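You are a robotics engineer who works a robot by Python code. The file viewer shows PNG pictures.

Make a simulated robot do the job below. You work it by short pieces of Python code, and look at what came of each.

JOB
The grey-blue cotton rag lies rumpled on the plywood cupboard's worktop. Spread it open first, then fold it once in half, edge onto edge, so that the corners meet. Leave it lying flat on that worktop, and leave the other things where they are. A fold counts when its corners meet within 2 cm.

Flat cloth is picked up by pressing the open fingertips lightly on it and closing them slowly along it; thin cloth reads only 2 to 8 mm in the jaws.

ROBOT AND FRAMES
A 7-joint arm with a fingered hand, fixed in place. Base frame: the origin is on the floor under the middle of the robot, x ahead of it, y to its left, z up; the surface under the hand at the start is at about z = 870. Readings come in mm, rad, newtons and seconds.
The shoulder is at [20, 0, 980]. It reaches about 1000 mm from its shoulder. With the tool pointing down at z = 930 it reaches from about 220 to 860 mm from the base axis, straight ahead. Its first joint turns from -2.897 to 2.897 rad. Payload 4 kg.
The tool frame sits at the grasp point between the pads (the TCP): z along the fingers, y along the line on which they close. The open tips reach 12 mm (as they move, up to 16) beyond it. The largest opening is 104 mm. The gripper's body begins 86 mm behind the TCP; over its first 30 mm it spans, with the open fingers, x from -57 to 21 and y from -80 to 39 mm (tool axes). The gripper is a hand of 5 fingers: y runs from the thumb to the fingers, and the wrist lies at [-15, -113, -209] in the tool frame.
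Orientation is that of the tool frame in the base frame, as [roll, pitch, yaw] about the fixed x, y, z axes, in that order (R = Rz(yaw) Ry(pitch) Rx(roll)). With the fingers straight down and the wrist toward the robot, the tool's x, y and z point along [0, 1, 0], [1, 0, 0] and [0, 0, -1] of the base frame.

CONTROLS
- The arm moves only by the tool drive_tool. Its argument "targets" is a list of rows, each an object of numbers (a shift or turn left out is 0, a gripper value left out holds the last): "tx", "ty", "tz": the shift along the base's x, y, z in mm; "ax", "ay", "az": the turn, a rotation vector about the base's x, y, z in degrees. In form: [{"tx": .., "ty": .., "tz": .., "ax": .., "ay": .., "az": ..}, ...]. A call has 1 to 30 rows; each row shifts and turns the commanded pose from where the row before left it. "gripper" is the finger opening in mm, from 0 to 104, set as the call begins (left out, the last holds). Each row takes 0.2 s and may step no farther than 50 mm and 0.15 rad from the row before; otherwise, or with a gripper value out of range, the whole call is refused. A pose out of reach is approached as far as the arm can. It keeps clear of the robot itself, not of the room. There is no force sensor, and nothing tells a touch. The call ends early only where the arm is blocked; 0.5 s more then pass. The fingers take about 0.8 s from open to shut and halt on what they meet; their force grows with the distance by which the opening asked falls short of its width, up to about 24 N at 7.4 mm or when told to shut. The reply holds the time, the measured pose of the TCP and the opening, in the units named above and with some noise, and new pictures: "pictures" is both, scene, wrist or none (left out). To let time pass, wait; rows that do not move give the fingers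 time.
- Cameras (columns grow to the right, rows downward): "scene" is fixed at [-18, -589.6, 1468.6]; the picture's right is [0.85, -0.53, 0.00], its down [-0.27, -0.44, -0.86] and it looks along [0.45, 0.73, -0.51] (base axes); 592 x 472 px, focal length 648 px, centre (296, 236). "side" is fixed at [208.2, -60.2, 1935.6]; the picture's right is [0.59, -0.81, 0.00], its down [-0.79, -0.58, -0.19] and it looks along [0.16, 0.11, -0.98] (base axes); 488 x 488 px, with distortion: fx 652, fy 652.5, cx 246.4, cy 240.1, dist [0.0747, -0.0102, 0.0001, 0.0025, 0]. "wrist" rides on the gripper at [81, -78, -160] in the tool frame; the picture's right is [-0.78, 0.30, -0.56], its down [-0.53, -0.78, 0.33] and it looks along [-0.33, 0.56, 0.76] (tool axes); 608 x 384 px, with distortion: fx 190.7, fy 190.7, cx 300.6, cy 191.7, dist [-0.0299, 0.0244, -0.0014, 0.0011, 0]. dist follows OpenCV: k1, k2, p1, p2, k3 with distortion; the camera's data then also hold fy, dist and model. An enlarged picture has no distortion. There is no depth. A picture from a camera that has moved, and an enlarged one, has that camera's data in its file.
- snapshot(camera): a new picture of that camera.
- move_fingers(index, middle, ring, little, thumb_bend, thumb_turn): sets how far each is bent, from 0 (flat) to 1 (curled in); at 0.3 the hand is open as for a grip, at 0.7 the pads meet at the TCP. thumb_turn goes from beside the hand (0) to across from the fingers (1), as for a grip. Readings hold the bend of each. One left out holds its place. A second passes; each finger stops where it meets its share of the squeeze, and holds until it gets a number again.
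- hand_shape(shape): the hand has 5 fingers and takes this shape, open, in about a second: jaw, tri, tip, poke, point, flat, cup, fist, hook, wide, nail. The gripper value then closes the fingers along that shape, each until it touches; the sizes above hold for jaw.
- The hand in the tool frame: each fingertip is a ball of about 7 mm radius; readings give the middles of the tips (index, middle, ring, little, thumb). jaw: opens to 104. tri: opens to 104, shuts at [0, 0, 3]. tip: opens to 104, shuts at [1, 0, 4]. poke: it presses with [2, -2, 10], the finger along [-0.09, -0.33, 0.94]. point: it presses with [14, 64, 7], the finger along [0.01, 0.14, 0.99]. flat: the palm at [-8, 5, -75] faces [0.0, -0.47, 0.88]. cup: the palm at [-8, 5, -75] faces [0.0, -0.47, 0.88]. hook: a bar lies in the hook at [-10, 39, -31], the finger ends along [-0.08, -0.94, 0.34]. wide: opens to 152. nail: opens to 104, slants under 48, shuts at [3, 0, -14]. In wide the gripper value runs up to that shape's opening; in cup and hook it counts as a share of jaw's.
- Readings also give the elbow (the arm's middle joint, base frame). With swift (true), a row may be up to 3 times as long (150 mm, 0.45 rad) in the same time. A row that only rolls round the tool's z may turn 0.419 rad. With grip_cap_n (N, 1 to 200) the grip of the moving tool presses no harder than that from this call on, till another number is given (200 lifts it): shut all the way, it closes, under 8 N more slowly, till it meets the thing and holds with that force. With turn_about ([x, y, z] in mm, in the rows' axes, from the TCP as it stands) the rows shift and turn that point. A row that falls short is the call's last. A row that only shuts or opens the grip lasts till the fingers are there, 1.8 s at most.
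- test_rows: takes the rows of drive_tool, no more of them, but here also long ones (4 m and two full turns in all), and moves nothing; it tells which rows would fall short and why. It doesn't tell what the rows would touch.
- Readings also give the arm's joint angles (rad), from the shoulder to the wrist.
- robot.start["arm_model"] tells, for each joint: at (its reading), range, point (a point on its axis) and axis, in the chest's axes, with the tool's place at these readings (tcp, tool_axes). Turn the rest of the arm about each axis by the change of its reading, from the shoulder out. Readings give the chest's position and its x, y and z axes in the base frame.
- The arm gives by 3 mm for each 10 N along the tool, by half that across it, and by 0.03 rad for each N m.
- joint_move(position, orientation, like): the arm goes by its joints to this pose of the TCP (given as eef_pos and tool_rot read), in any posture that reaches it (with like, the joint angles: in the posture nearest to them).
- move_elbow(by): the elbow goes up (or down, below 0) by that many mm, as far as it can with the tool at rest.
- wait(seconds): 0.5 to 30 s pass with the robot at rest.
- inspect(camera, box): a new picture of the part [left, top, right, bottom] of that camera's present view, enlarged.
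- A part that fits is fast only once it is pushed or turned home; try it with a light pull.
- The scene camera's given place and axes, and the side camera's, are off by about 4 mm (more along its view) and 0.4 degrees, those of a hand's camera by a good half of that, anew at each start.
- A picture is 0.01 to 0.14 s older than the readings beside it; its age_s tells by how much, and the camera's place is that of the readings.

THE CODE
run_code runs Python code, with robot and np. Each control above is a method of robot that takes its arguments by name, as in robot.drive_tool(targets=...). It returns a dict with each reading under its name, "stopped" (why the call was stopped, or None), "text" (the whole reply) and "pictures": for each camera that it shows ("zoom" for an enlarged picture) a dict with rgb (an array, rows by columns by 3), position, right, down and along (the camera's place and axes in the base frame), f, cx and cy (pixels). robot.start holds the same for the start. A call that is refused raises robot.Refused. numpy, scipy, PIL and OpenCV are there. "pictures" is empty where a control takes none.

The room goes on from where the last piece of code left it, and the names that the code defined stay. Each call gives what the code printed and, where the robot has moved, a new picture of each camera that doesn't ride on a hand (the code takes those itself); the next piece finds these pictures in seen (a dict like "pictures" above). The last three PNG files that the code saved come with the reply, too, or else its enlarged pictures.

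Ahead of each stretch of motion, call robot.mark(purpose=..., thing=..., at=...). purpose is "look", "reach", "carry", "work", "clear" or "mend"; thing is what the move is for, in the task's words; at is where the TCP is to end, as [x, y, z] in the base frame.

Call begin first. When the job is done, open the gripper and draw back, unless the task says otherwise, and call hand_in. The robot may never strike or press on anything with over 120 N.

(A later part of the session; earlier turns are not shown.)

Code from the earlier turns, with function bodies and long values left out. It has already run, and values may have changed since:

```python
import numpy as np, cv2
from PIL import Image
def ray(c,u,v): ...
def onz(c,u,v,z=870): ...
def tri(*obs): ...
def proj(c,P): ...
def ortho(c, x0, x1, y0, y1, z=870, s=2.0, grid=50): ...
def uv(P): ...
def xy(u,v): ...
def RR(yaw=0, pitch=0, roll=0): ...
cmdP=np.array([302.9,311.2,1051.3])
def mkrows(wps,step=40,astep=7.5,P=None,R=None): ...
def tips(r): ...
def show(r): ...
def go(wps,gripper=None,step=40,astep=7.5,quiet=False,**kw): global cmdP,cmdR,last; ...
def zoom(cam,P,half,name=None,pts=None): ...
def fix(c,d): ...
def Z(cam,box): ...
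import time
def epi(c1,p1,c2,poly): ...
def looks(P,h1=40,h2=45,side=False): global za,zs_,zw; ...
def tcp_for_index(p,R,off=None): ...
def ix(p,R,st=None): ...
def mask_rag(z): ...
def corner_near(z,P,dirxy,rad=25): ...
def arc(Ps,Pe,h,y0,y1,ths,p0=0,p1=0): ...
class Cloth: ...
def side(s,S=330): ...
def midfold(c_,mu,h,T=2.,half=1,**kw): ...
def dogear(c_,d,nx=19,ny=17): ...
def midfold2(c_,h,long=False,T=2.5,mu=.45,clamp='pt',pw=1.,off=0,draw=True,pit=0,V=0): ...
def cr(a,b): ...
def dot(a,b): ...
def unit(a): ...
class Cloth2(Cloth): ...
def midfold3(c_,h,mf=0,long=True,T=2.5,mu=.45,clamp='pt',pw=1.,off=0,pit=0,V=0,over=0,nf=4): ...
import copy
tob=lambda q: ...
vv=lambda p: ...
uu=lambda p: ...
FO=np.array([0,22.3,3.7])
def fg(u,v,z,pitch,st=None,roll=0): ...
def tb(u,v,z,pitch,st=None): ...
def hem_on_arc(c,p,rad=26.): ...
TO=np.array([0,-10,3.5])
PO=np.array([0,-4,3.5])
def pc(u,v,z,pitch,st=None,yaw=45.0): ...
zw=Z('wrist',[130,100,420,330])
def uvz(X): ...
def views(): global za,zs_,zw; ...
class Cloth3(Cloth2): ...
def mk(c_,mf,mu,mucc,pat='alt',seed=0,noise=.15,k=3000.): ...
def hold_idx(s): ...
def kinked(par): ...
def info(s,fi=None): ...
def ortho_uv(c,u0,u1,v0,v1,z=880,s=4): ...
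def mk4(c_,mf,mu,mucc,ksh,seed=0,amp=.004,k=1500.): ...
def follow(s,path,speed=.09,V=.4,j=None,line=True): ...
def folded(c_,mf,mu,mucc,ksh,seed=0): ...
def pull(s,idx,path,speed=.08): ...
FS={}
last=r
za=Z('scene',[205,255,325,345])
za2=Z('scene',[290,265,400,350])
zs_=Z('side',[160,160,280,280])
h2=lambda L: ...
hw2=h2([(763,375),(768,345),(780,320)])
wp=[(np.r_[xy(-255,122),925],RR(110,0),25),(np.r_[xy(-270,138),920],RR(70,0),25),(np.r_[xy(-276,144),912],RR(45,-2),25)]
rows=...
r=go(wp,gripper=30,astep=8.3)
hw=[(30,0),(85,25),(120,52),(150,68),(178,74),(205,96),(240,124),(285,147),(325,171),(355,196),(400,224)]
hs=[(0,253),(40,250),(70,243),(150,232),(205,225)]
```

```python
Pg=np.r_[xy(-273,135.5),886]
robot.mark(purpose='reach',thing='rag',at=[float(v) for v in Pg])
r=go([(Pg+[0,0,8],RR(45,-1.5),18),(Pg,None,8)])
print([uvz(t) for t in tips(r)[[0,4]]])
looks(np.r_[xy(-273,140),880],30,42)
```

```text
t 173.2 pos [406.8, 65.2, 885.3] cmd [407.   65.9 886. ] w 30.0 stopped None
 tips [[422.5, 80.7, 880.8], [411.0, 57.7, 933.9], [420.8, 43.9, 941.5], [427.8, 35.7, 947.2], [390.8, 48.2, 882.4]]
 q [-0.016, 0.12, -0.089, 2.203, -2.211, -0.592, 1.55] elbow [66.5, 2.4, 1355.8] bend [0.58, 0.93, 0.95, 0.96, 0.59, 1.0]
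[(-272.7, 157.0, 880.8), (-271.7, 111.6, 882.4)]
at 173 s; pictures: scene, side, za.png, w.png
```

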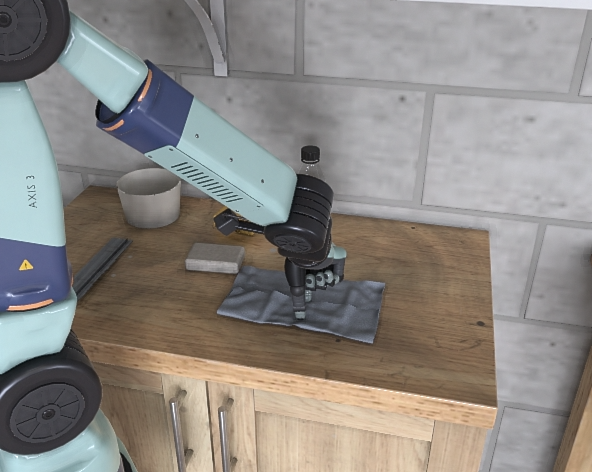

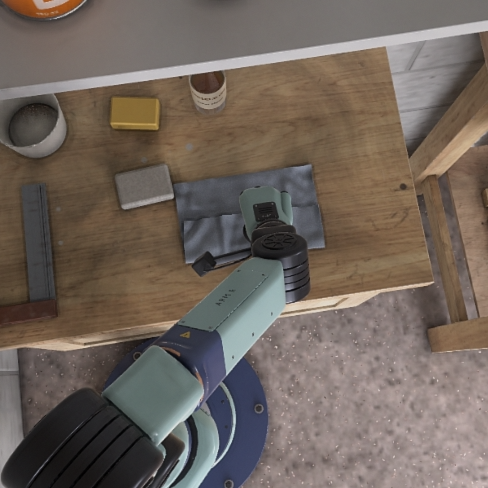

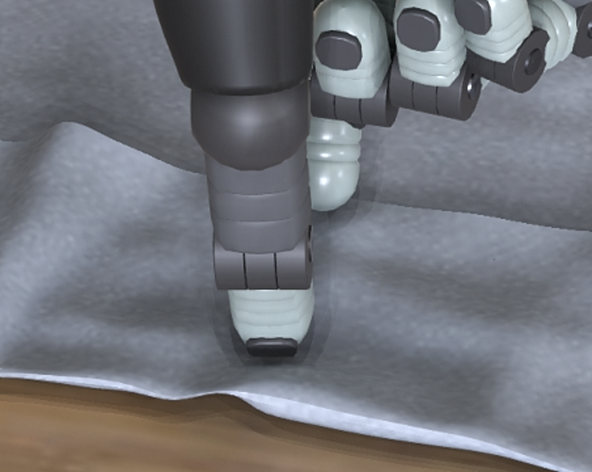

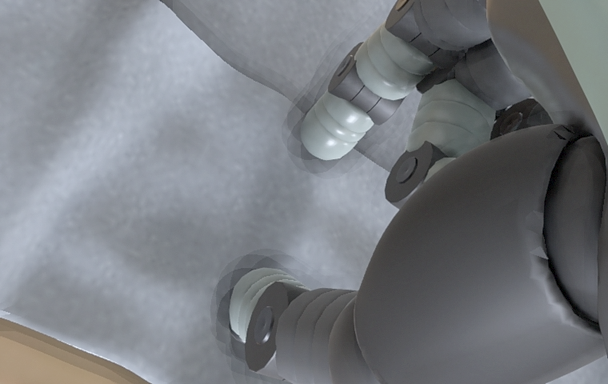

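```python
r=go([(cmdP,None),(cmdP,None)],gripper=11,grip_cap_n=4)
print(r['fingertips'],[uvz(t) for t in tips(r)[[0,4]]])
looks(np.r_[xy(-273,140),880],36,48)
```

```text
t 174.2 pos [406.7, 65.3, 885.4] cmd [407.   65.9 886. ] w 15.6 stopped None
 tips [[411.1, 72.2, 882.5], [411.5, 57.5, 936.2], [420.9, 43.5, 944.2], [427.8, 35.1, 950.8], [398.5, 57.9, 885.3]]
 q [-0.016, 0.12, -0.087, 2.204, -2.211, -0.592, 1.55] elbow [63.0, 2.1, 1357.5] bend [0.7, 0.95, 0.97, 0.98, 0.64, 1.0]
[[1.7, 8.1, 2.7], [-8.9, -3.5, -50.7], [-25.5, -7.0, -58.6], [-36.3, -8.3, -65.2], [0.6, -11.0, 0.4]] [(-274.6, 142.9, 882.5), (-273.2, 123.9, 885.3)]
at 174 s; pictures: scene, side, za.png, w.png
```

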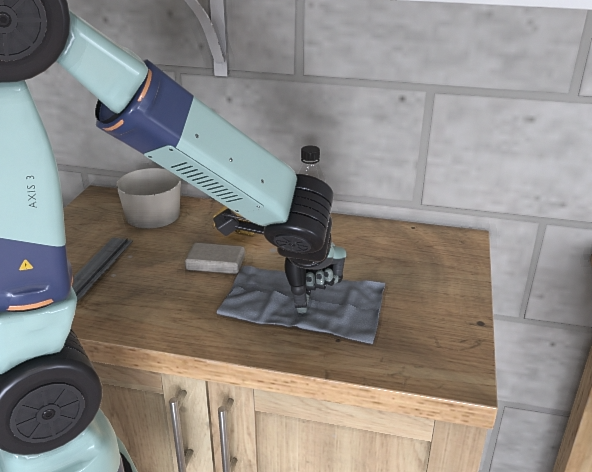

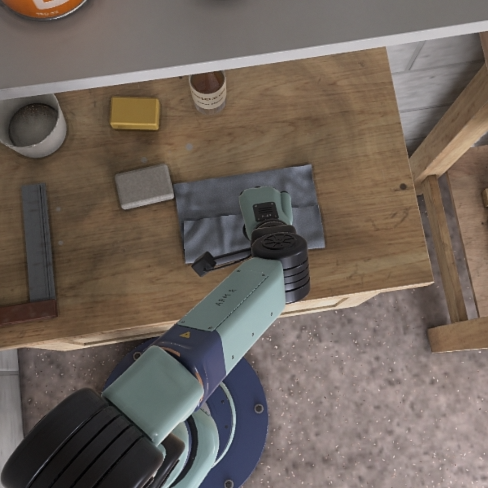

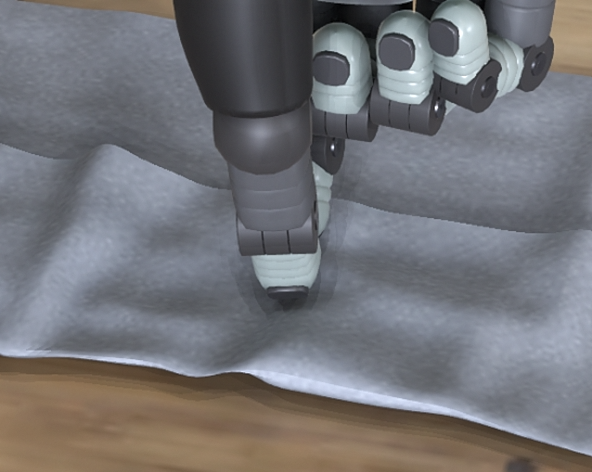

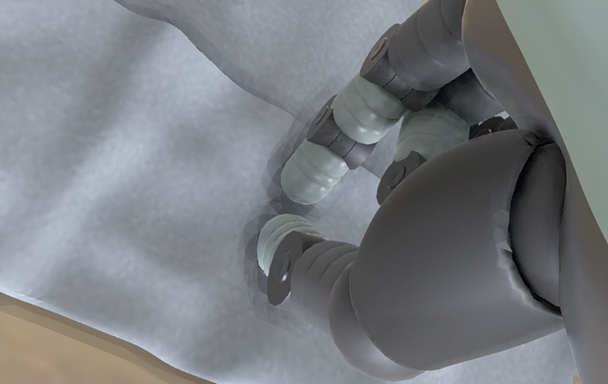

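```python
t0=time.time();ims=[]
for par,s0 in FS.items():
    row=[];print(par);gap=-(s0.corners()[0,0]-s0.corners()[1,0])-8
    for name,idx,path in (('mid h38',s0.I[1,9:10],[(-3,0,38),(gap-15,0,38),(gap,0,3)]),('off39 h30',s0.I[1,12:13],[(0,0,30),(gap-10,0,30),(gap,0,3)]),('off52 h38',s0.I[1,13:14],[(-3,0,38),(gap-15,0,38),(gap,0,3)]),('corner h45',s0.I[1,1:2],[(-3,3,45),(gap-15,18,45),(gap,20,3)])):
        s=copy.deepcopy(s0);pull(s,idx,path,.1);s.run(.25);row.append(s.draw());print('  ',name,info(s),s.corners()[1:3,:2].tolist())
    ims.append(np.hstack(row))
Image.fromarray(cv2.resize(np.vstack(ims),None,fx=.75,fy=.75,interpolation=cv2.INTER_AREA)).save('sim.png');print(time.time()-t0)
```

```text
(0.011, 0.00018, 0.3, 0.7, 1.0)
   mid h38 gaps [-10.   0.] [-10.   0.] base 218.0 width 235 top 12 [[218.0, -0.0], [218.0, 235.0]]
   off39 h30 gaps [-47.   3.] [-30.  -1.] base 215.0 width 231 top 14 [[215.0, -1.0], [256.0, 230.0]]
   off52 h38 gaps [-69.   7.] [-37.  -4.] base 211.0 width 225 top 14 [[211.0, 0.0], [266.0, 229.0]]
   corner h45 gaps [-39.  11.] [-87.  -2.] base 246.0 width 225 top 16 [[246.0, 6.0], [208.0, 238.0]]
(0.011, 0.00035, 0.3, 0.7, 0.02)
   mid h38 gaps [-11.  -0.] [-11.   0.] base 217.0 width 235 top 16 [[217.0, 0.0], [217.0, 235.0]]
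   off39 h30 gaps [-81.  22.] [-68.  17.] base 214.0 width 219 top 15 [[214.0, -7.0], [288.0, 216.0]]
   off52 h38 gaps [-82.  21.] [-65.  14.] base 209.0 width 218 top 15 [[209.0, -5.0], [282.0, 219.0]]
   corner h45 gaps [-75. -14.] [-82. -15.] base 255.0 width 228 top 12 [[255.0, 12.0], [206.0, 242.0]]
(0.013, 0.0005, 0.3, 0.7, 0.2)
   mid h38 gaps [-11.  -0.] [-10.   0.] base 217.0 width 235 top 17 [[217.0, 0.0], [217.0, 235.0]]
   off39 h30 gaps [-76.  31.] [-75.  30.] base 212.0 width 217 top 9 [[212.0, -13.0], [300.0, 205.0]]
   off52 h38 gaps [-76.  30.] [-75.  29.] base 206.0 width 218 top 10 [[206.0, -9.0], [292.0, 210.0]]
   corner h45 gaps [-76. -21.] [-79. -23.] base 267.0 width 224 top 12 [[267.0, 20.0], [201.0, 246.0]]
96.65990543365479
at 174 s; pictures: sim.png
```

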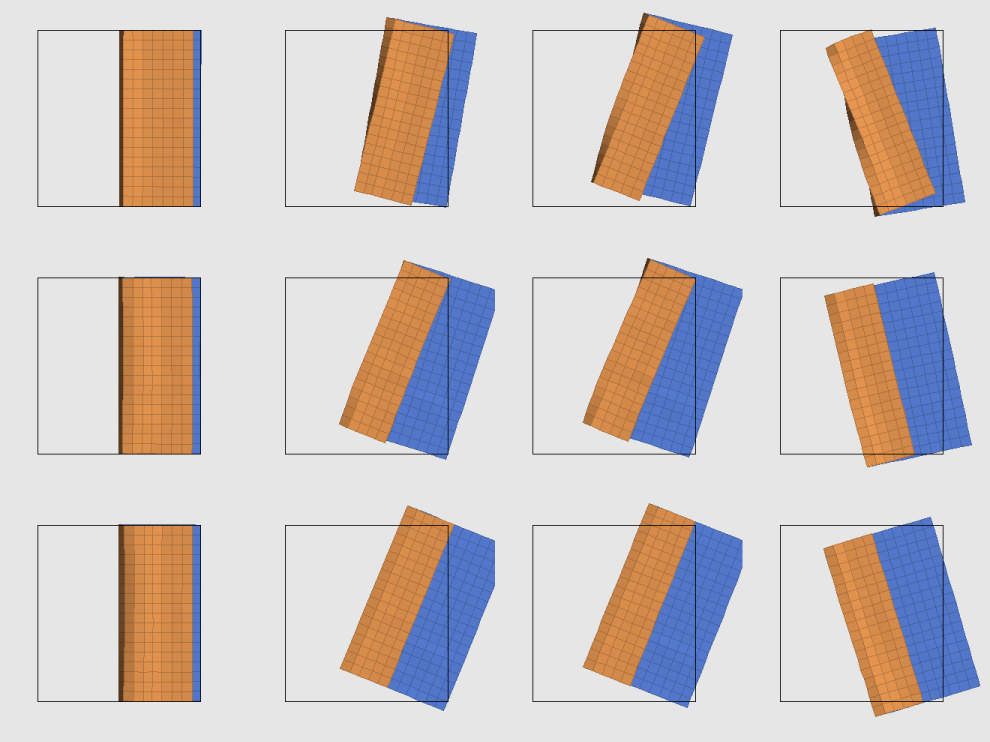

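```python
import inspect as _insp
views()
show(last)
```

```text
t 174.2 pos [406.7, 65.3, 885.4] cmd [407.   65.9 886. ] w 15.6 stopped None
 tips [[411.1, 72.2, 882.5], [411.5, 57.5, 936.2], [420.9, 43.5, 944.2], [427.8, 35.1, 950.8], [398.5, 57.9, 885.3]]
 q [-0.016, 0.12, -0.087, 2.204, -2.211, -0.592, 1.55] elbow [63.0, 2.1, 1357.5] bend [0.7, 0.95, 0.97, 0.98, 0.64, 1.0]
at 174 s; pictures: za.png, zb.png, w.png
```

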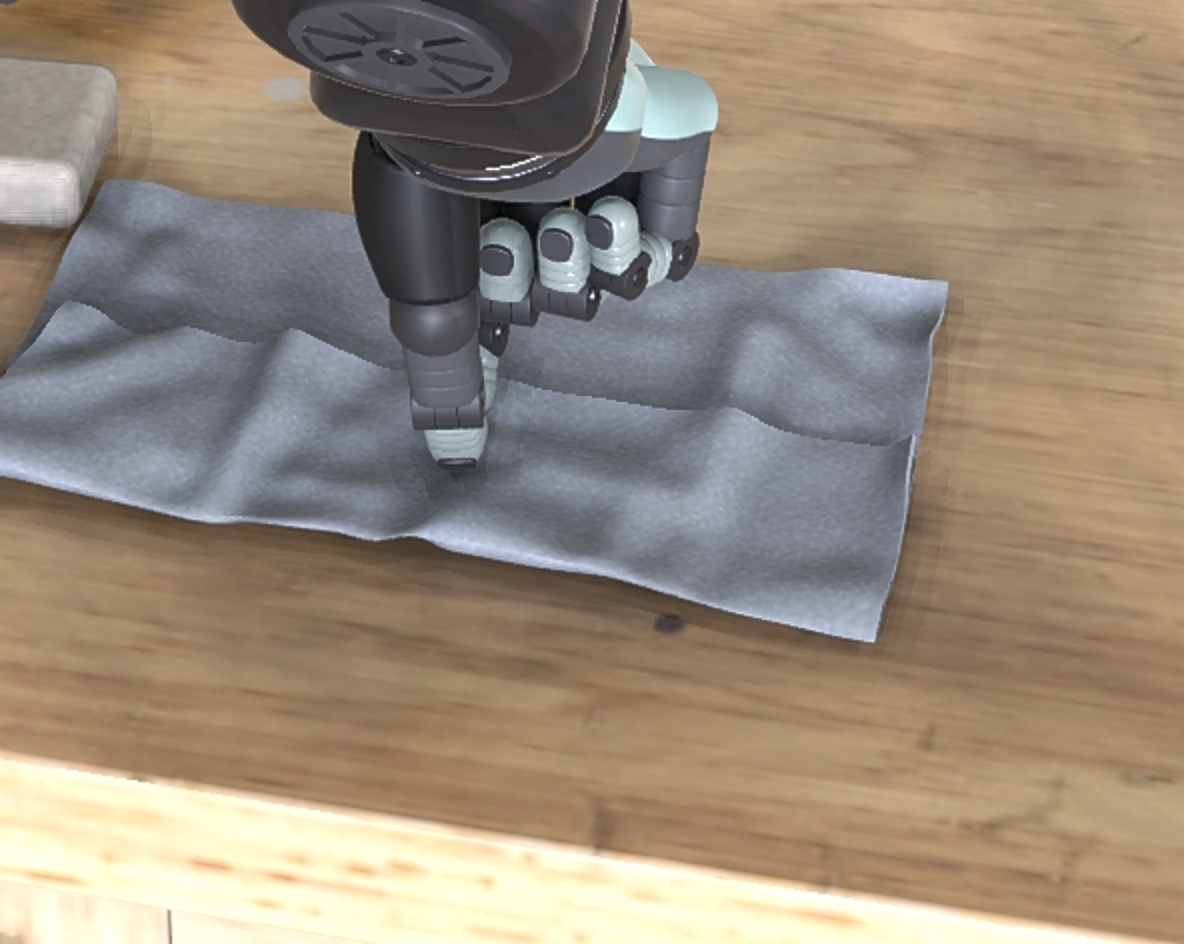

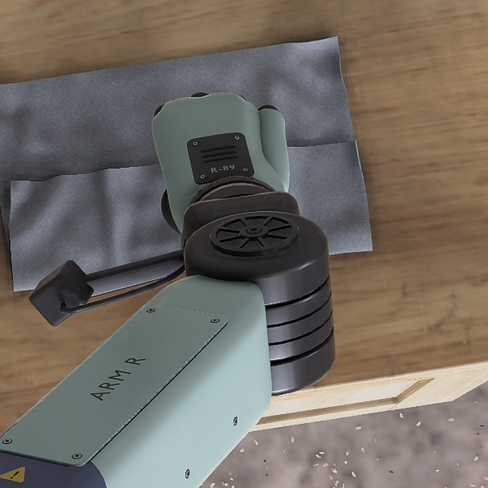

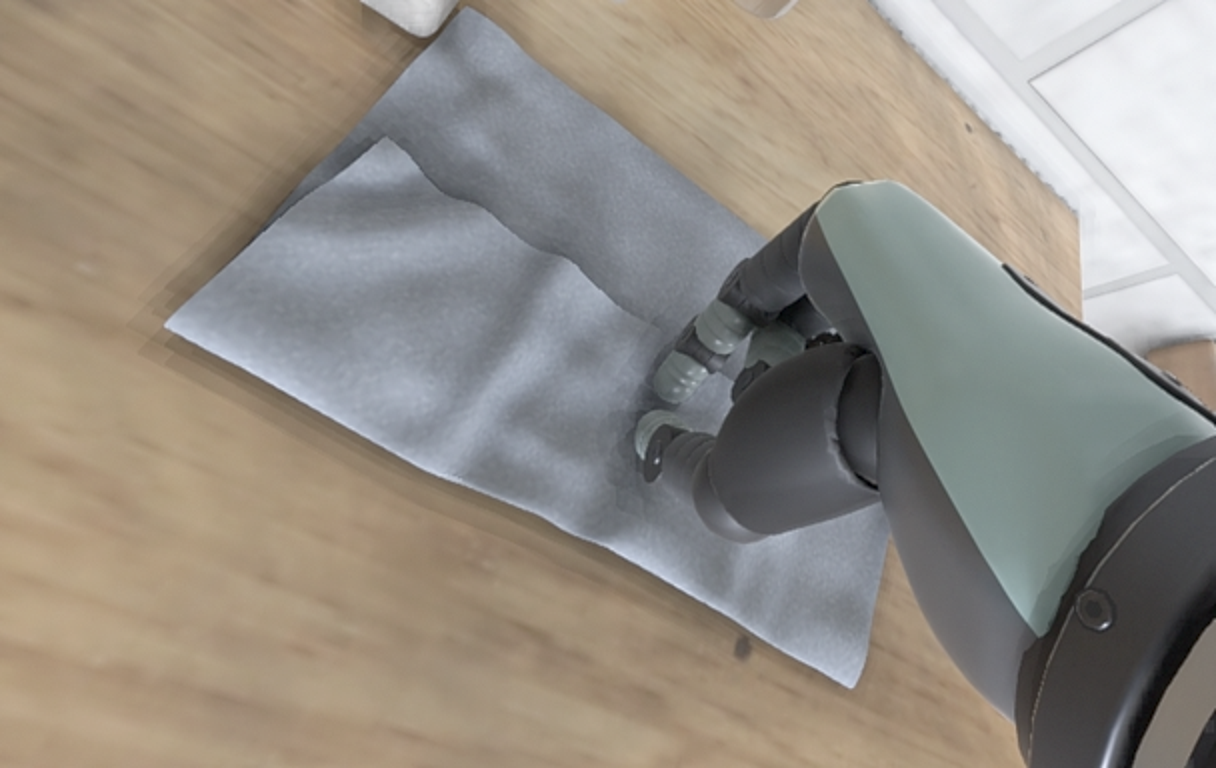

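```python
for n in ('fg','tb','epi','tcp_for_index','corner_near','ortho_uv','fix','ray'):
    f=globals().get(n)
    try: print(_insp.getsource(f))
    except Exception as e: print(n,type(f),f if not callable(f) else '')
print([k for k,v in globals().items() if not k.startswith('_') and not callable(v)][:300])
print(last['fingertips'])
looks(np.r_[xy(-290,155),878],h1=30,h2=40,side=45)
```

```text
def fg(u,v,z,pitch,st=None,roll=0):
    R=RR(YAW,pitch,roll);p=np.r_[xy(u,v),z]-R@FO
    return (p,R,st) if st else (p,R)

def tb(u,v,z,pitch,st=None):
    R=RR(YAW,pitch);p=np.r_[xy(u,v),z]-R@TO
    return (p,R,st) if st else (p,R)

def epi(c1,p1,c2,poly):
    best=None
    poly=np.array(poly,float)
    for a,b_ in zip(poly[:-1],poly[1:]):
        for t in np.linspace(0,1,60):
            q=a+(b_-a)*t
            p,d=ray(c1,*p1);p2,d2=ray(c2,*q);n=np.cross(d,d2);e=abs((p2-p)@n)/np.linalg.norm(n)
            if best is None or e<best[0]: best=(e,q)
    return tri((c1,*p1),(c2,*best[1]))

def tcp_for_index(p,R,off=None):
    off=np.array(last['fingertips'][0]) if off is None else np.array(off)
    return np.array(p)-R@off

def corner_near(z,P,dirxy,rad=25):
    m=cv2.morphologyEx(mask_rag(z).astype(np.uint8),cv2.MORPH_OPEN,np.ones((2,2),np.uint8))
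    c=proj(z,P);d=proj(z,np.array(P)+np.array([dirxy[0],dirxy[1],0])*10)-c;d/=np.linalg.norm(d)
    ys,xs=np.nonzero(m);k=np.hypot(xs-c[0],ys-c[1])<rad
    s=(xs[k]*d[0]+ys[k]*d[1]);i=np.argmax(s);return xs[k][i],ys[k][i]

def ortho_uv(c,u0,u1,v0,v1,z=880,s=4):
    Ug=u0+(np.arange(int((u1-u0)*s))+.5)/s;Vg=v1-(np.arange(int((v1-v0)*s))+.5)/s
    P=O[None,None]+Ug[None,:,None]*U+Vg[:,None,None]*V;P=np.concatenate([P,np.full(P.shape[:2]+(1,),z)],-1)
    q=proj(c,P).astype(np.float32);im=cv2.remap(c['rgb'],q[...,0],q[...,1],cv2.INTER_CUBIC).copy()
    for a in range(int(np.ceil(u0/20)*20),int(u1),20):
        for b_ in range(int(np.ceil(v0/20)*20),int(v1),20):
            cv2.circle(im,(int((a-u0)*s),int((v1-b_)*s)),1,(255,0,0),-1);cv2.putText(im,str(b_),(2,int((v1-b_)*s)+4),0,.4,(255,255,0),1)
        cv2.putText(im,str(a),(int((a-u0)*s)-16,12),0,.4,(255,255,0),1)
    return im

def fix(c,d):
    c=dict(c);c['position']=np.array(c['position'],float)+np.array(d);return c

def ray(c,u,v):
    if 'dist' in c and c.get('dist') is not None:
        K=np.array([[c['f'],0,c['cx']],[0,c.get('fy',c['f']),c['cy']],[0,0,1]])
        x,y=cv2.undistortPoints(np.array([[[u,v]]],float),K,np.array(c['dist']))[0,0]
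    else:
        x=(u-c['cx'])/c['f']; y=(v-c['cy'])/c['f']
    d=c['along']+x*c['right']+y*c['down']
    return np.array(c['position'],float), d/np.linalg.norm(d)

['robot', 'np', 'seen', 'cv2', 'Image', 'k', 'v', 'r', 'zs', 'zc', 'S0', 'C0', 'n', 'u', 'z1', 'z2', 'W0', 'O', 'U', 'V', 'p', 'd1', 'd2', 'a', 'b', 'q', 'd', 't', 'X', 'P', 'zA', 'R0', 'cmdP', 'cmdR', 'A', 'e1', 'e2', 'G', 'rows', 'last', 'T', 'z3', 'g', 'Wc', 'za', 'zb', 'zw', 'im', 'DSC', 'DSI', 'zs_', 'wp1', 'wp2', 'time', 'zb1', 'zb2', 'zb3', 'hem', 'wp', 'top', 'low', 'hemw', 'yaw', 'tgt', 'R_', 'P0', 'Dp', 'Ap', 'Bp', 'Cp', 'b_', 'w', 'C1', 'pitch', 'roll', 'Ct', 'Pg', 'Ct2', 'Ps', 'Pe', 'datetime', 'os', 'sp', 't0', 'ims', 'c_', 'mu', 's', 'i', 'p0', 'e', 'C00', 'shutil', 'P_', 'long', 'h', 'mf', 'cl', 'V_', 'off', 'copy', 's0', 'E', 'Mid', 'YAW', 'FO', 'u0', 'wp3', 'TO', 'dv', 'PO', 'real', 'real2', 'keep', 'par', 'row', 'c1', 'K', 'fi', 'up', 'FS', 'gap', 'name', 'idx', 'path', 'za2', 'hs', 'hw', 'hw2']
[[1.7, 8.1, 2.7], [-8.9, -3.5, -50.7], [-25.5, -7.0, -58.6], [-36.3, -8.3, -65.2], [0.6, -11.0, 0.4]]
at 174 s; pictures: za.png, w.png, zb.png
```

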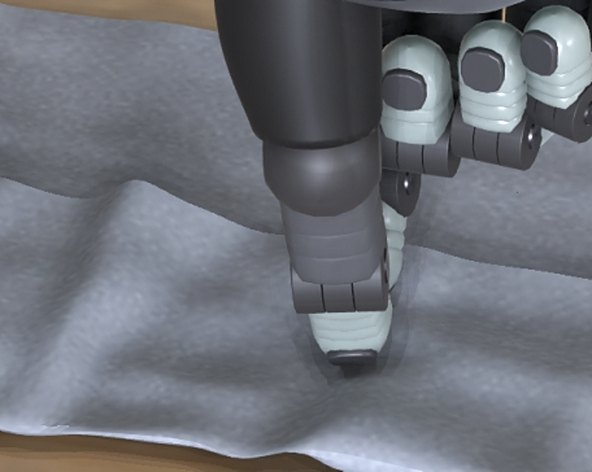

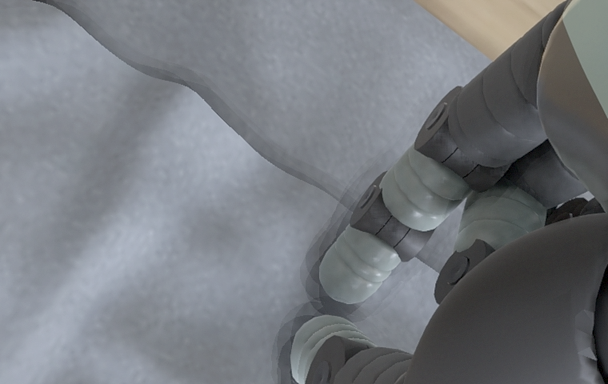

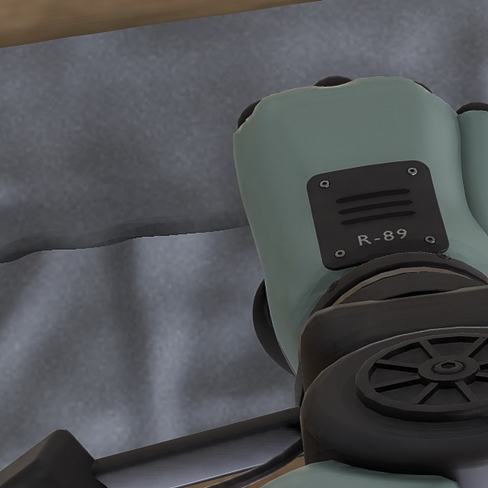

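```python
hs=[(0,178),(40,192),(85,199),(110,188),(135,180),(170,192),(210,215),(245,229),(280,234),(408,244),(450,257),(520,268),(590,278)]
hw=[(40,0),(65,10),(95,37),(130,67),(160,79),(188,87),(215,112),(250,146),(280,170),(320,190),(345,205),(440,272)]
hd=[(0,263),(40,251),(100,245),(140,237),(200,234),(247,227)]
for p in hs[1:10]:
    X,e=epi(za,p,zw,hw); print('scene/wrist',p,np.round(uvz(X),1),e)
for p in hd[1:]:
    X,e=epi(zs_,p,za,hs); print('side/scene',p,np.round(uvz(X),1),e)
for p in hd[1:]:
    X,e=epi(zs_,p,zw,hw); print('side/wrist',p,np.round(uvz(X),1),e)
print(FO,TO,PO)
print(robot.start.keys())
print(last['text'])
```

```text
scene/wrist (40, 192) [-343.9  156.8  879.5] [0.0, 0.0]
scene/wrist (85, 199) [-334.4  156.5  879.7] [0.0, 0.0]
scene/wrist (110, 188) [-329.1  156.   883.7] [0.0, 0.0]
scene/wrist (135, 180) [-323.5  154.3  887.7] [0.0, 0.0]
scene/wrist (170, 192) [-316.1  153.5  886.6] [0.0, 0.0]
scene/wrist (210, 215) [-308.5  155.4  881.1] [0.0, 0.0]
scene/wrist (245, 229) [-301.7  156.4  878.2] [0.0, 0.0]
scene/wrist (280, 234) [-294.6  156.6  878.1] [0.0, 0.0]
scene/wrist (408, 244) [-268.7  156.2  880.4] [0.1, 0.1]
side/scene (40, 251) [-353.6  162.6  877. ] [0.0, 0.0]
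side/scene (100, 245) [-335.1  162.1  876.2] [0.0, 0.0]
side/scene (140, 237) [-322.6  161.4  881.7] [0.0, 0.0]
side/scene (200, 234) [-304.2  161.3  874.7] [0.0, 0.0]
side/scene (247, 227) [-289.6  161.4  874.9] [0.0, 0.0]
side/wrist (40, 251) [-353.8  164.5  869.1] [0.0, 0.0]
side/wrist (100, 245) [-335.3  165.   863.8] [0.0, 0.0]
side/wrist (140, 237) [-322.6  163.7  872.3] [0.0, 0.0]
side/wrist (200, 234) [-304.1  163.2  867.1] [0.0, 0.0]
side/wrist (247, 227) [-289.3  163.6  866. ] [0.0, 0.0]
[ 0.  22.3  3.7] [  0.  -10.    3.5] [ 0.  -4.   3.5]
dict_keys(['stopped', 'text', 't', 'eef_pos', 'tool_rot', 'gripper_width', 'shape', 'bend', 'fingertips', 'joint angles', 'elbow', 'chest position', 'chest axes', 'pictures', 'arm_model'])
t: 174.2
eef_pos: [406.7, 65.3, 885.4]
tool_rot: [-3.115, 0.001, 2.36]
gripper_width: 15.6
shape: tip
bend: [0.7, 0.95, 0.97, 0.98, 0.64, 1.0]
fingertips: [[1.7, 8.1, 2.7], [-8.9, -3.5, -50.7], [-25.5, -7.0, -58.6], [-36.3, -8.3, -65.2], [0.6, -11.0, 0.4]]
joint angles: [-0.016, 0.12, -0.087, 2.204, -2.211, -0.592, 1.55]
elbow: [63.0, 2.1, 1357.5]
joints allow a turn about the tool's z of: [0.349, -5.236]
chest position: [0.6, 0.3, 979.8]
chest axes: [[1.0, 0.0, 0.0], [0.0, 1.0, 0.0], [0.0, 0.0, 1.0]]
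at 174 s; pictures: none, as the robot has not moved
```

```python
tgt=np.r_[xy(-277,140),896]
robot.mark(purpose='mend',thing='rag',at=tgt.round().tolist())
go([(tgt,RR(45,-1.5))],quiet=True)
last=robot.move_fingers(index=0.50,thumb_bend=0.68)
show(last);print(last['fingertips']);print([np.round(uvz(t),1).tolist() for t in tips(last)[[0,4]]])
looks(np.r_[xy(-280,155),880],h1=30,h2=40)
```

```text
t 176.3 pos [407.4, 70.7, 895.1] cmd [407.4  71.9 896. ] w 12.2 stopped None
 tips [[415.7, 85.2, 891.0], [412.3, 62.3, 942.5], [421.7, 50.0, 950.0], [429.2, 40.5, 957.1], [399.5, 62.7, 892.8]]
 q [-0.033, 0.099, -0.086, 2.19, -2.253, -0.6, 1.613] elbow [59.7, -1.2, 1360.0] bend [0.63, 0.93, 0.95, 0.96, 0.68, 1.0]
[[4.3, 16.2, 3.7], [-9.4, -3.8, -47.3], [-24.8, -6.1, -54.7], [-36.8, -7.8, -61.8], [0.0, -11.2, 2.6]]
[[-280.7, 155.2, 891.0], [-275.9, 127.9, 892.8]]
at 176 s; pictures: scene, side, za.png, w.png
```

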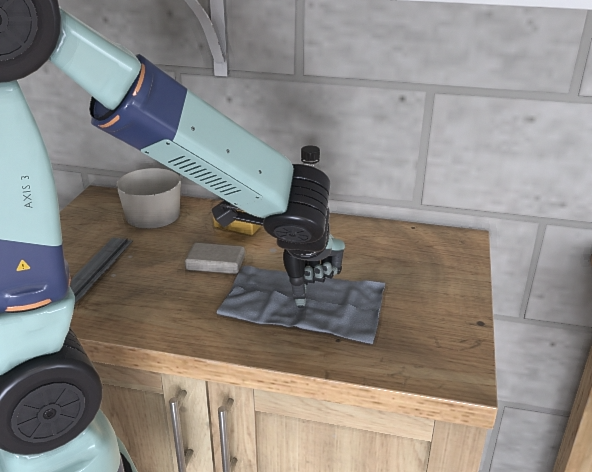

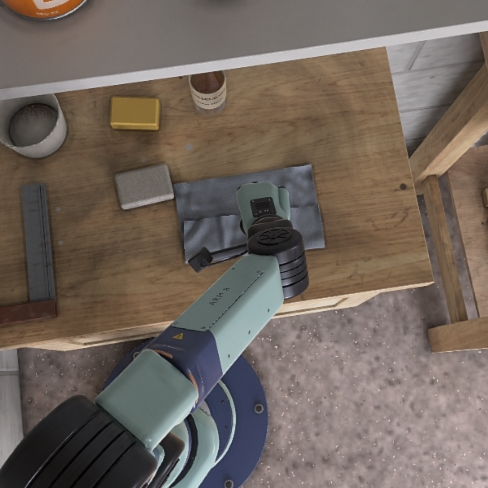

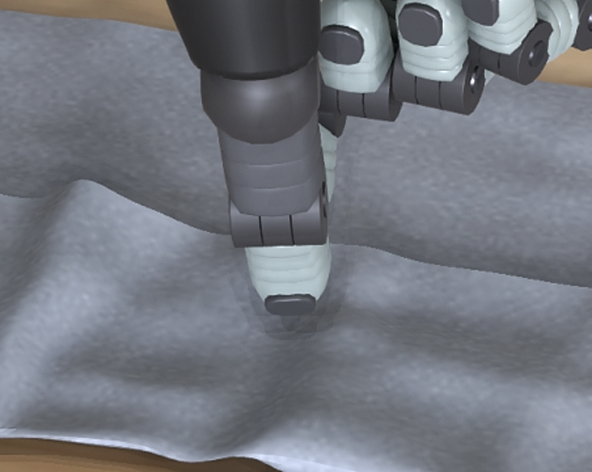

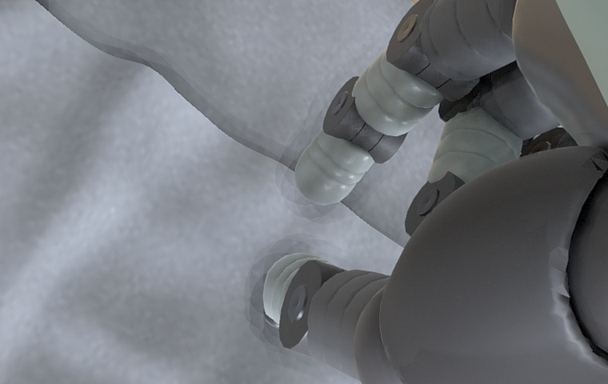

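```python
r=robot.snapshot(camera='wrist');print(r['text'])
if 'fingertips' in r: print([np.round(uvz(t),1).tolist() for t in tips(r)[[0,4]]])
```

```text
taken
at 176 s; pictures: none, as the robot has not moved
```

```python
last=robot.wait(seconds=0.5)
show(last);print(last['fingertips']);print([np.round(uvz(t),1).tolist() for t in tips(last)[[0,4]]])
```

```text
t 176.8 pos [407.4, 70.7, 895.1] cmd [407.4  71.9 896. ] w 14.3 stopped None
 tips [[417.0, 86.6, 890.4], [412.2, 62.3, 942.5], [421.7, 50.0, 950.0], [429.1, 40.5, 957.1], [399.5, 62.7, 892.8]]
 q [-0.033, 0.099, -0.086, 2.19, -2.253, -0.6, 1.613] elbow [59.7, -1.2, 1360.0] bend [0.62, 0.93, 0.95, 0.96, 0.68, 1.0]
[[4.4, 18.2, 4.2], [-9.4, -3.8, -47.3], [-24.8, -6.1, -54.7], [-36.8, -7.8, -61.8], [0.0, -11.2, 2.6]]
[[-280.8, 157.2, 890.4], [-275.9, 127.9, 892.8]]
at 177 s; pictures: scene, side
```

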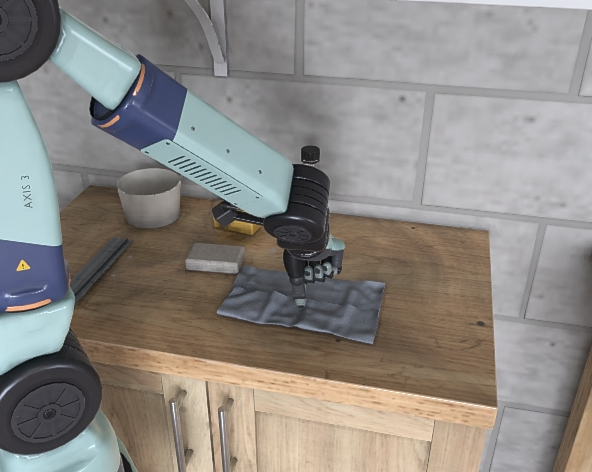

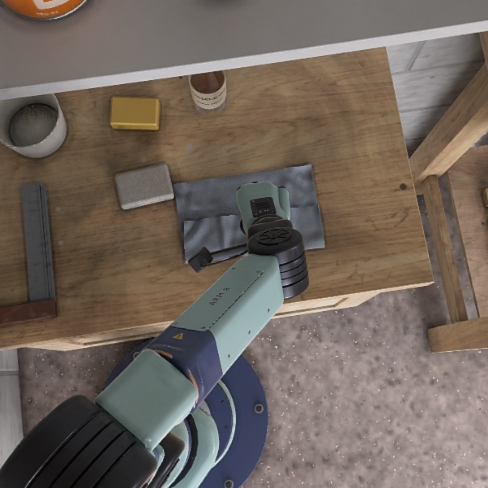

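```python
TH=np.array([0,-11.2,2.6])
def th(u,v,z,pitch,st=None,yaw=45.0):
    R=RR(yaw,pitch);p=np.r_[xy(u,v),z]-R@TH
    return (p,R,st) if st else (p,R)
def st2():
    T=tips(last);print('index',np.round(uvz(T[0]),1),'thumb',np.round(uvz(T[4]),1),'bend',last['bend'],'tool',last['fingertips'][0],last['fingertips'][4],'w',last['gripper_width'],'t',last['t'])
w=th(-275,131,888,5)
robot.mark(purpose='reach',thing='rag',at=w[0].round().tolist())
go([w],quiet=True,grip_cap_n=12);st2()
```

```text
index [-280.5  171.6  890.6] thumb [-274.3  132.2  888.5] bend [0.53, 0.93, 0.95, 0.96, 0.68, 1.0] tool [5.6, 28.3, 3.8] [0.0, -11.2, 2.6] w 25.2 t 177.7
at 178 s; pictures: scene, side
```

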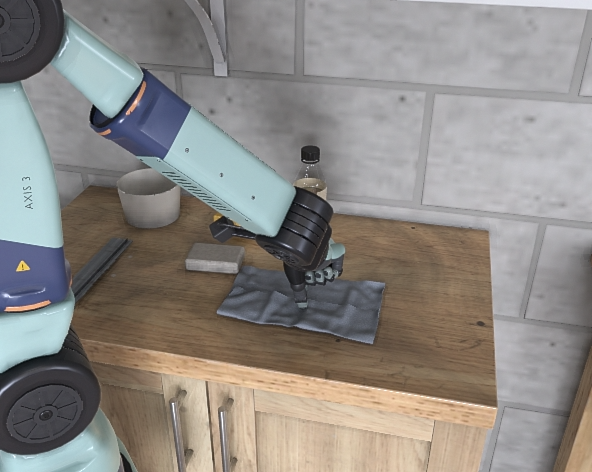

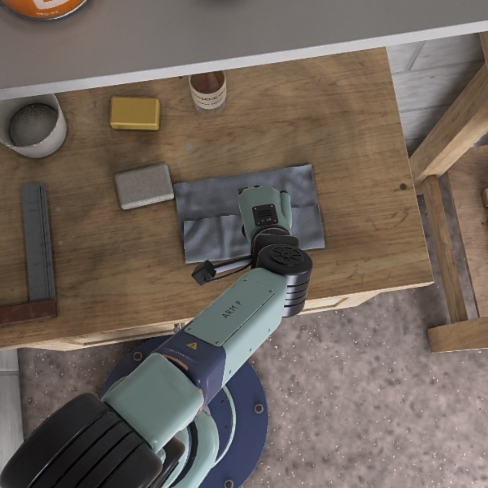

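```python
w=th(-275,131,880,2,5)
robot.mark(purpose='reach',thing='rag',at=w[0].round().tolist())
go([w],quiet=True);st2()
looks(np.r_[xy(-280,152),878],h1=24,h2=32)
```

```text
index [-279.1  175.5  882.1] thumb [-273.1  132.1  881.8] bend [0.5, 0.93, 0.95, 0.96, 0.68, 1.0] tool [5.7, 32.3, 4.0] [0.0, -11.2, 2.6] w 28.4 t 178.6
at 179 s; pictures: scene, side, za.png, w.png
```

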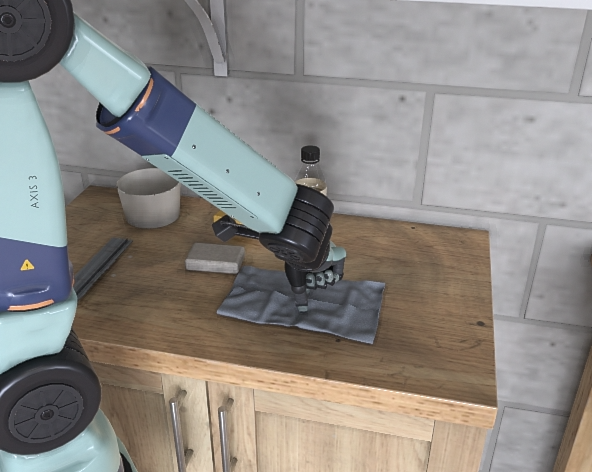

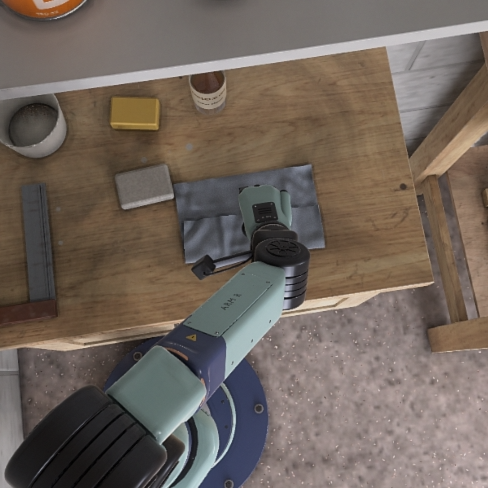

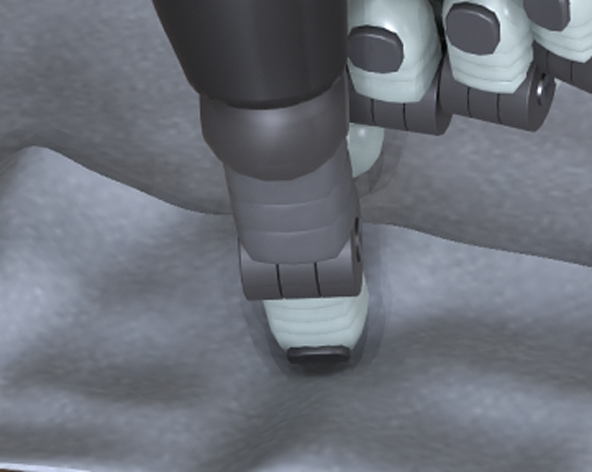

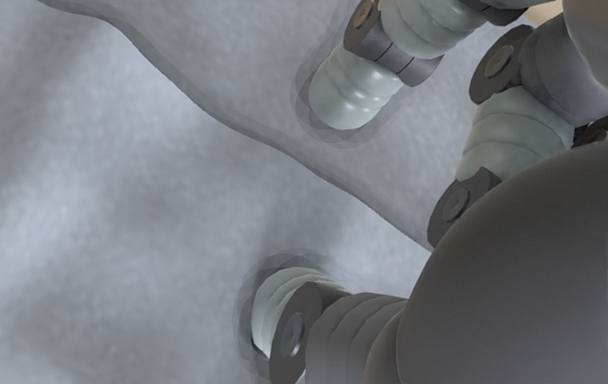

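```python
go([(cmdP+[0,0,-2.2],None)],quiet=True);st2()
looks(np.r_[xy(-280,152),878],h1=24,h2=32)
```

```text
index [-279.4  175.1  881.5] thumb [-273.1  133.1  880.5] bend [0.5, 0.93, 0.95, 0.96, 0.68, 1.0] tool [5.7, 32.3, 4.0] [-0.3, -9.8, 3.4] w 28.0 t 179.1
at 179 s; pictures: scene, side, za.png, w.png
```

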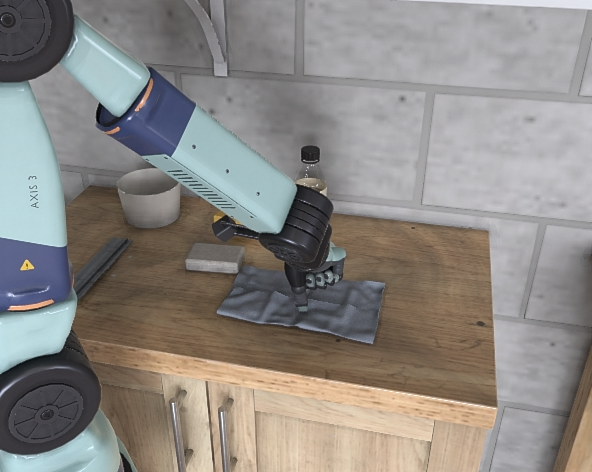

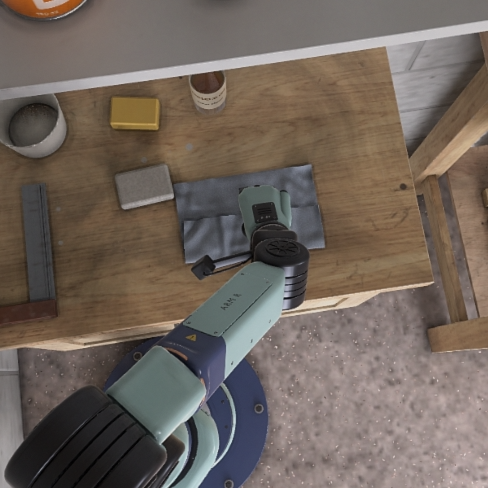

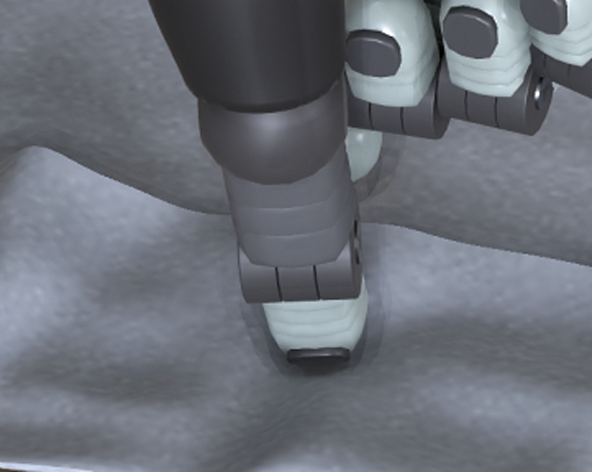

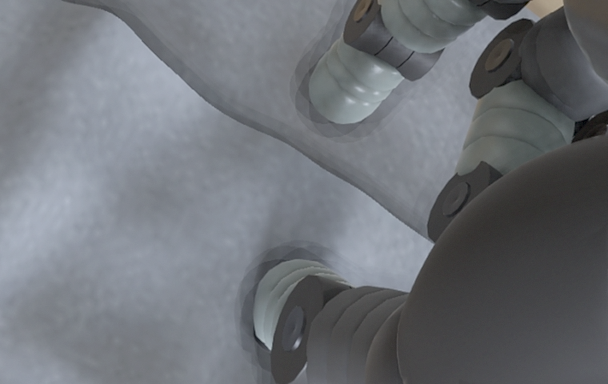

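```python
w=th(-275,131,879.0,-1.8,5)
go([w],quiet=True);st2();print(last['eef_pos'],cmdP)
looks(np.r_[xy(-280,152),878],h1=24,h2=32)
```

```text
index [-278.6  175.9  878.4] thumb [-272.5  131.6  880.8] bend [0.51, 0.93, 0.95, 0.96, 0.68, 1.0] tool [5.7, 32.3, 4.0] [0.0, -12.1, 2.7] w 28.3 t 179.9
[413.1, 71.4, 883.2] [410.31714006  72.16249773 881.24691656]
at 180 s; pictures: scene, side, za.png, w.png
```

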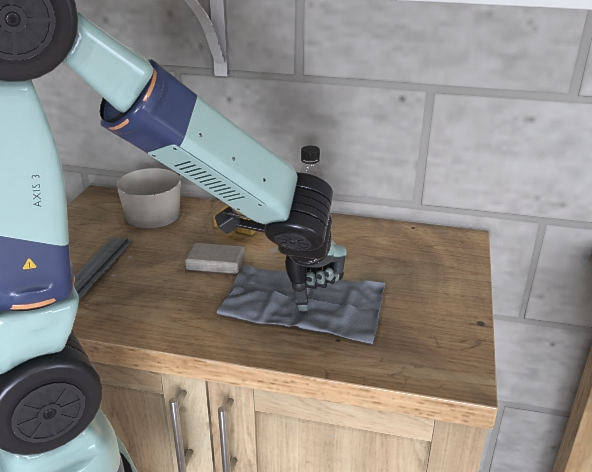

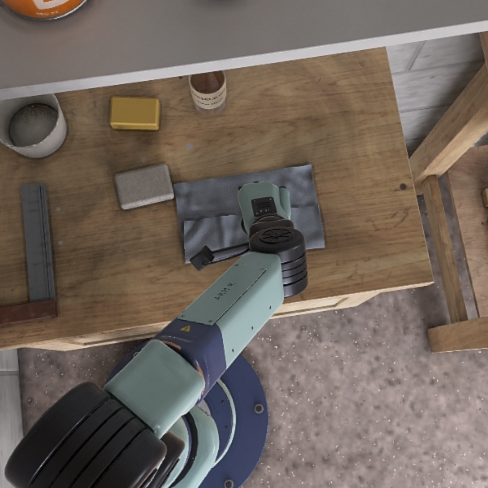

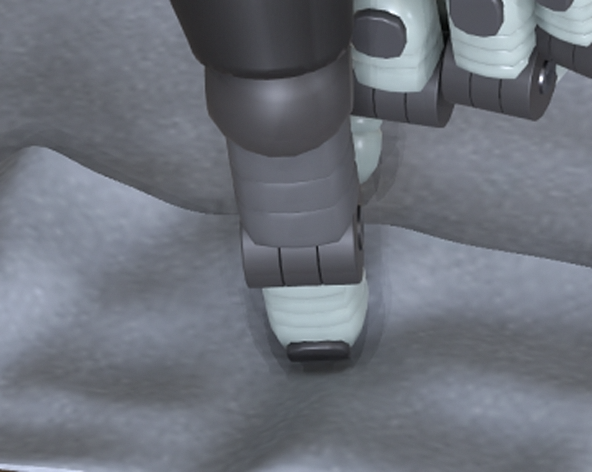

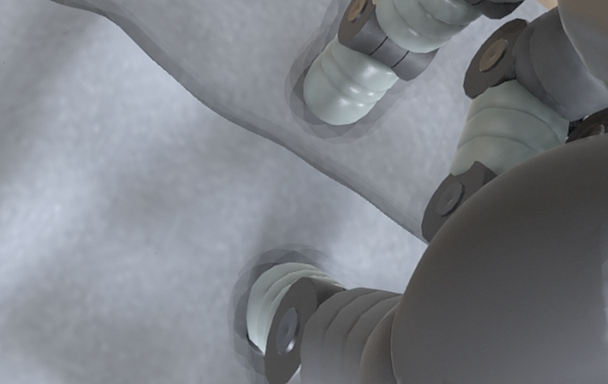

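```python
robot.mark(purpose='work',thing='rag',at=cmdP.round().tolist())
last=robot.move_fingers(index=0.60);st2()
looks(np.r_[xy(-280,152),878],h1=24,h2=32)
```

```text
index [-278.7  164.6  878.3] thumb [-272.5  131.7  880.5] bend [0.59, 0.93, 0.95, 0.96, 0.68, 1.0] tool [5.9, 20.9, 4.1] [0.0, -12.1, 2.7] w 17.2 t 181.2
at 181 s; pictures: scene, side, za.png, w.png
```

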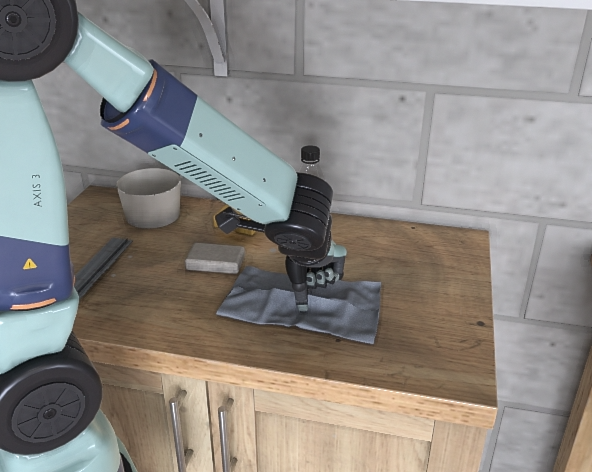

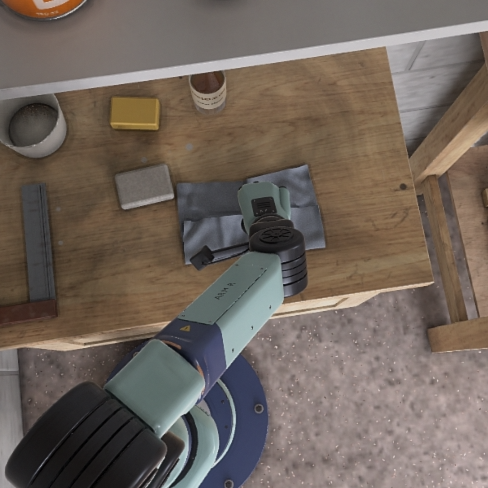

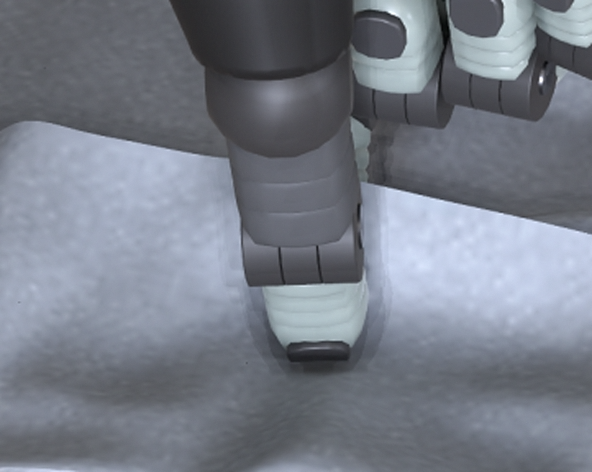

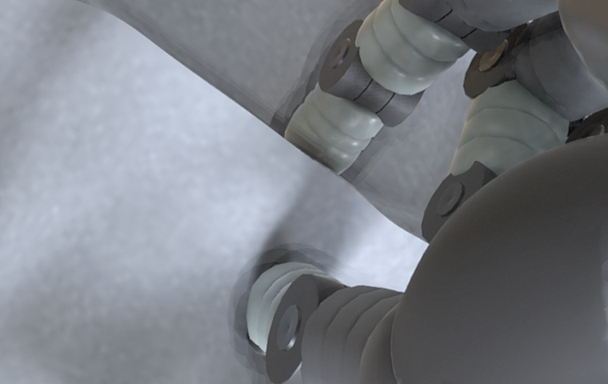

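```python
hs=[(0,128),(25,121),(50,123),(100,135),(160,147),(225,157),(365,182),(450,202),(520,218),(590,234)]
hw=[(85,0),(130,27),(200,77),(280,136),(340,176),(385,214),(420,238)]
for p in hw[1:]:
    X,e=epi(zw,p,za,hs); print('scene/wrist',p,np.round(uvz(X),1),e)
views()
```

```text
scene/wrist (130, 27) [-324.1  152.1  893.8] [0.0, 0.0]
scene/wrist (200, 77) [-310.9  151.7  893.5] [0.0, 0.0]
scene/wrist (280, 136) [-295.1  150.5  893.7] [0.0, 0.0]
scene/wrist (340, 176) [-282.7  150.6  893.2] [0.0, 0.0]
scene/wrist (385, 214) [-273.3  148.7  894.3] [0.0, 0.0]
scene/wrist (420, 238) [-265.3  148.8  893.7] [0.0, 0.0]
at 181 s; pictures: za.png, zb.png, w.png
```

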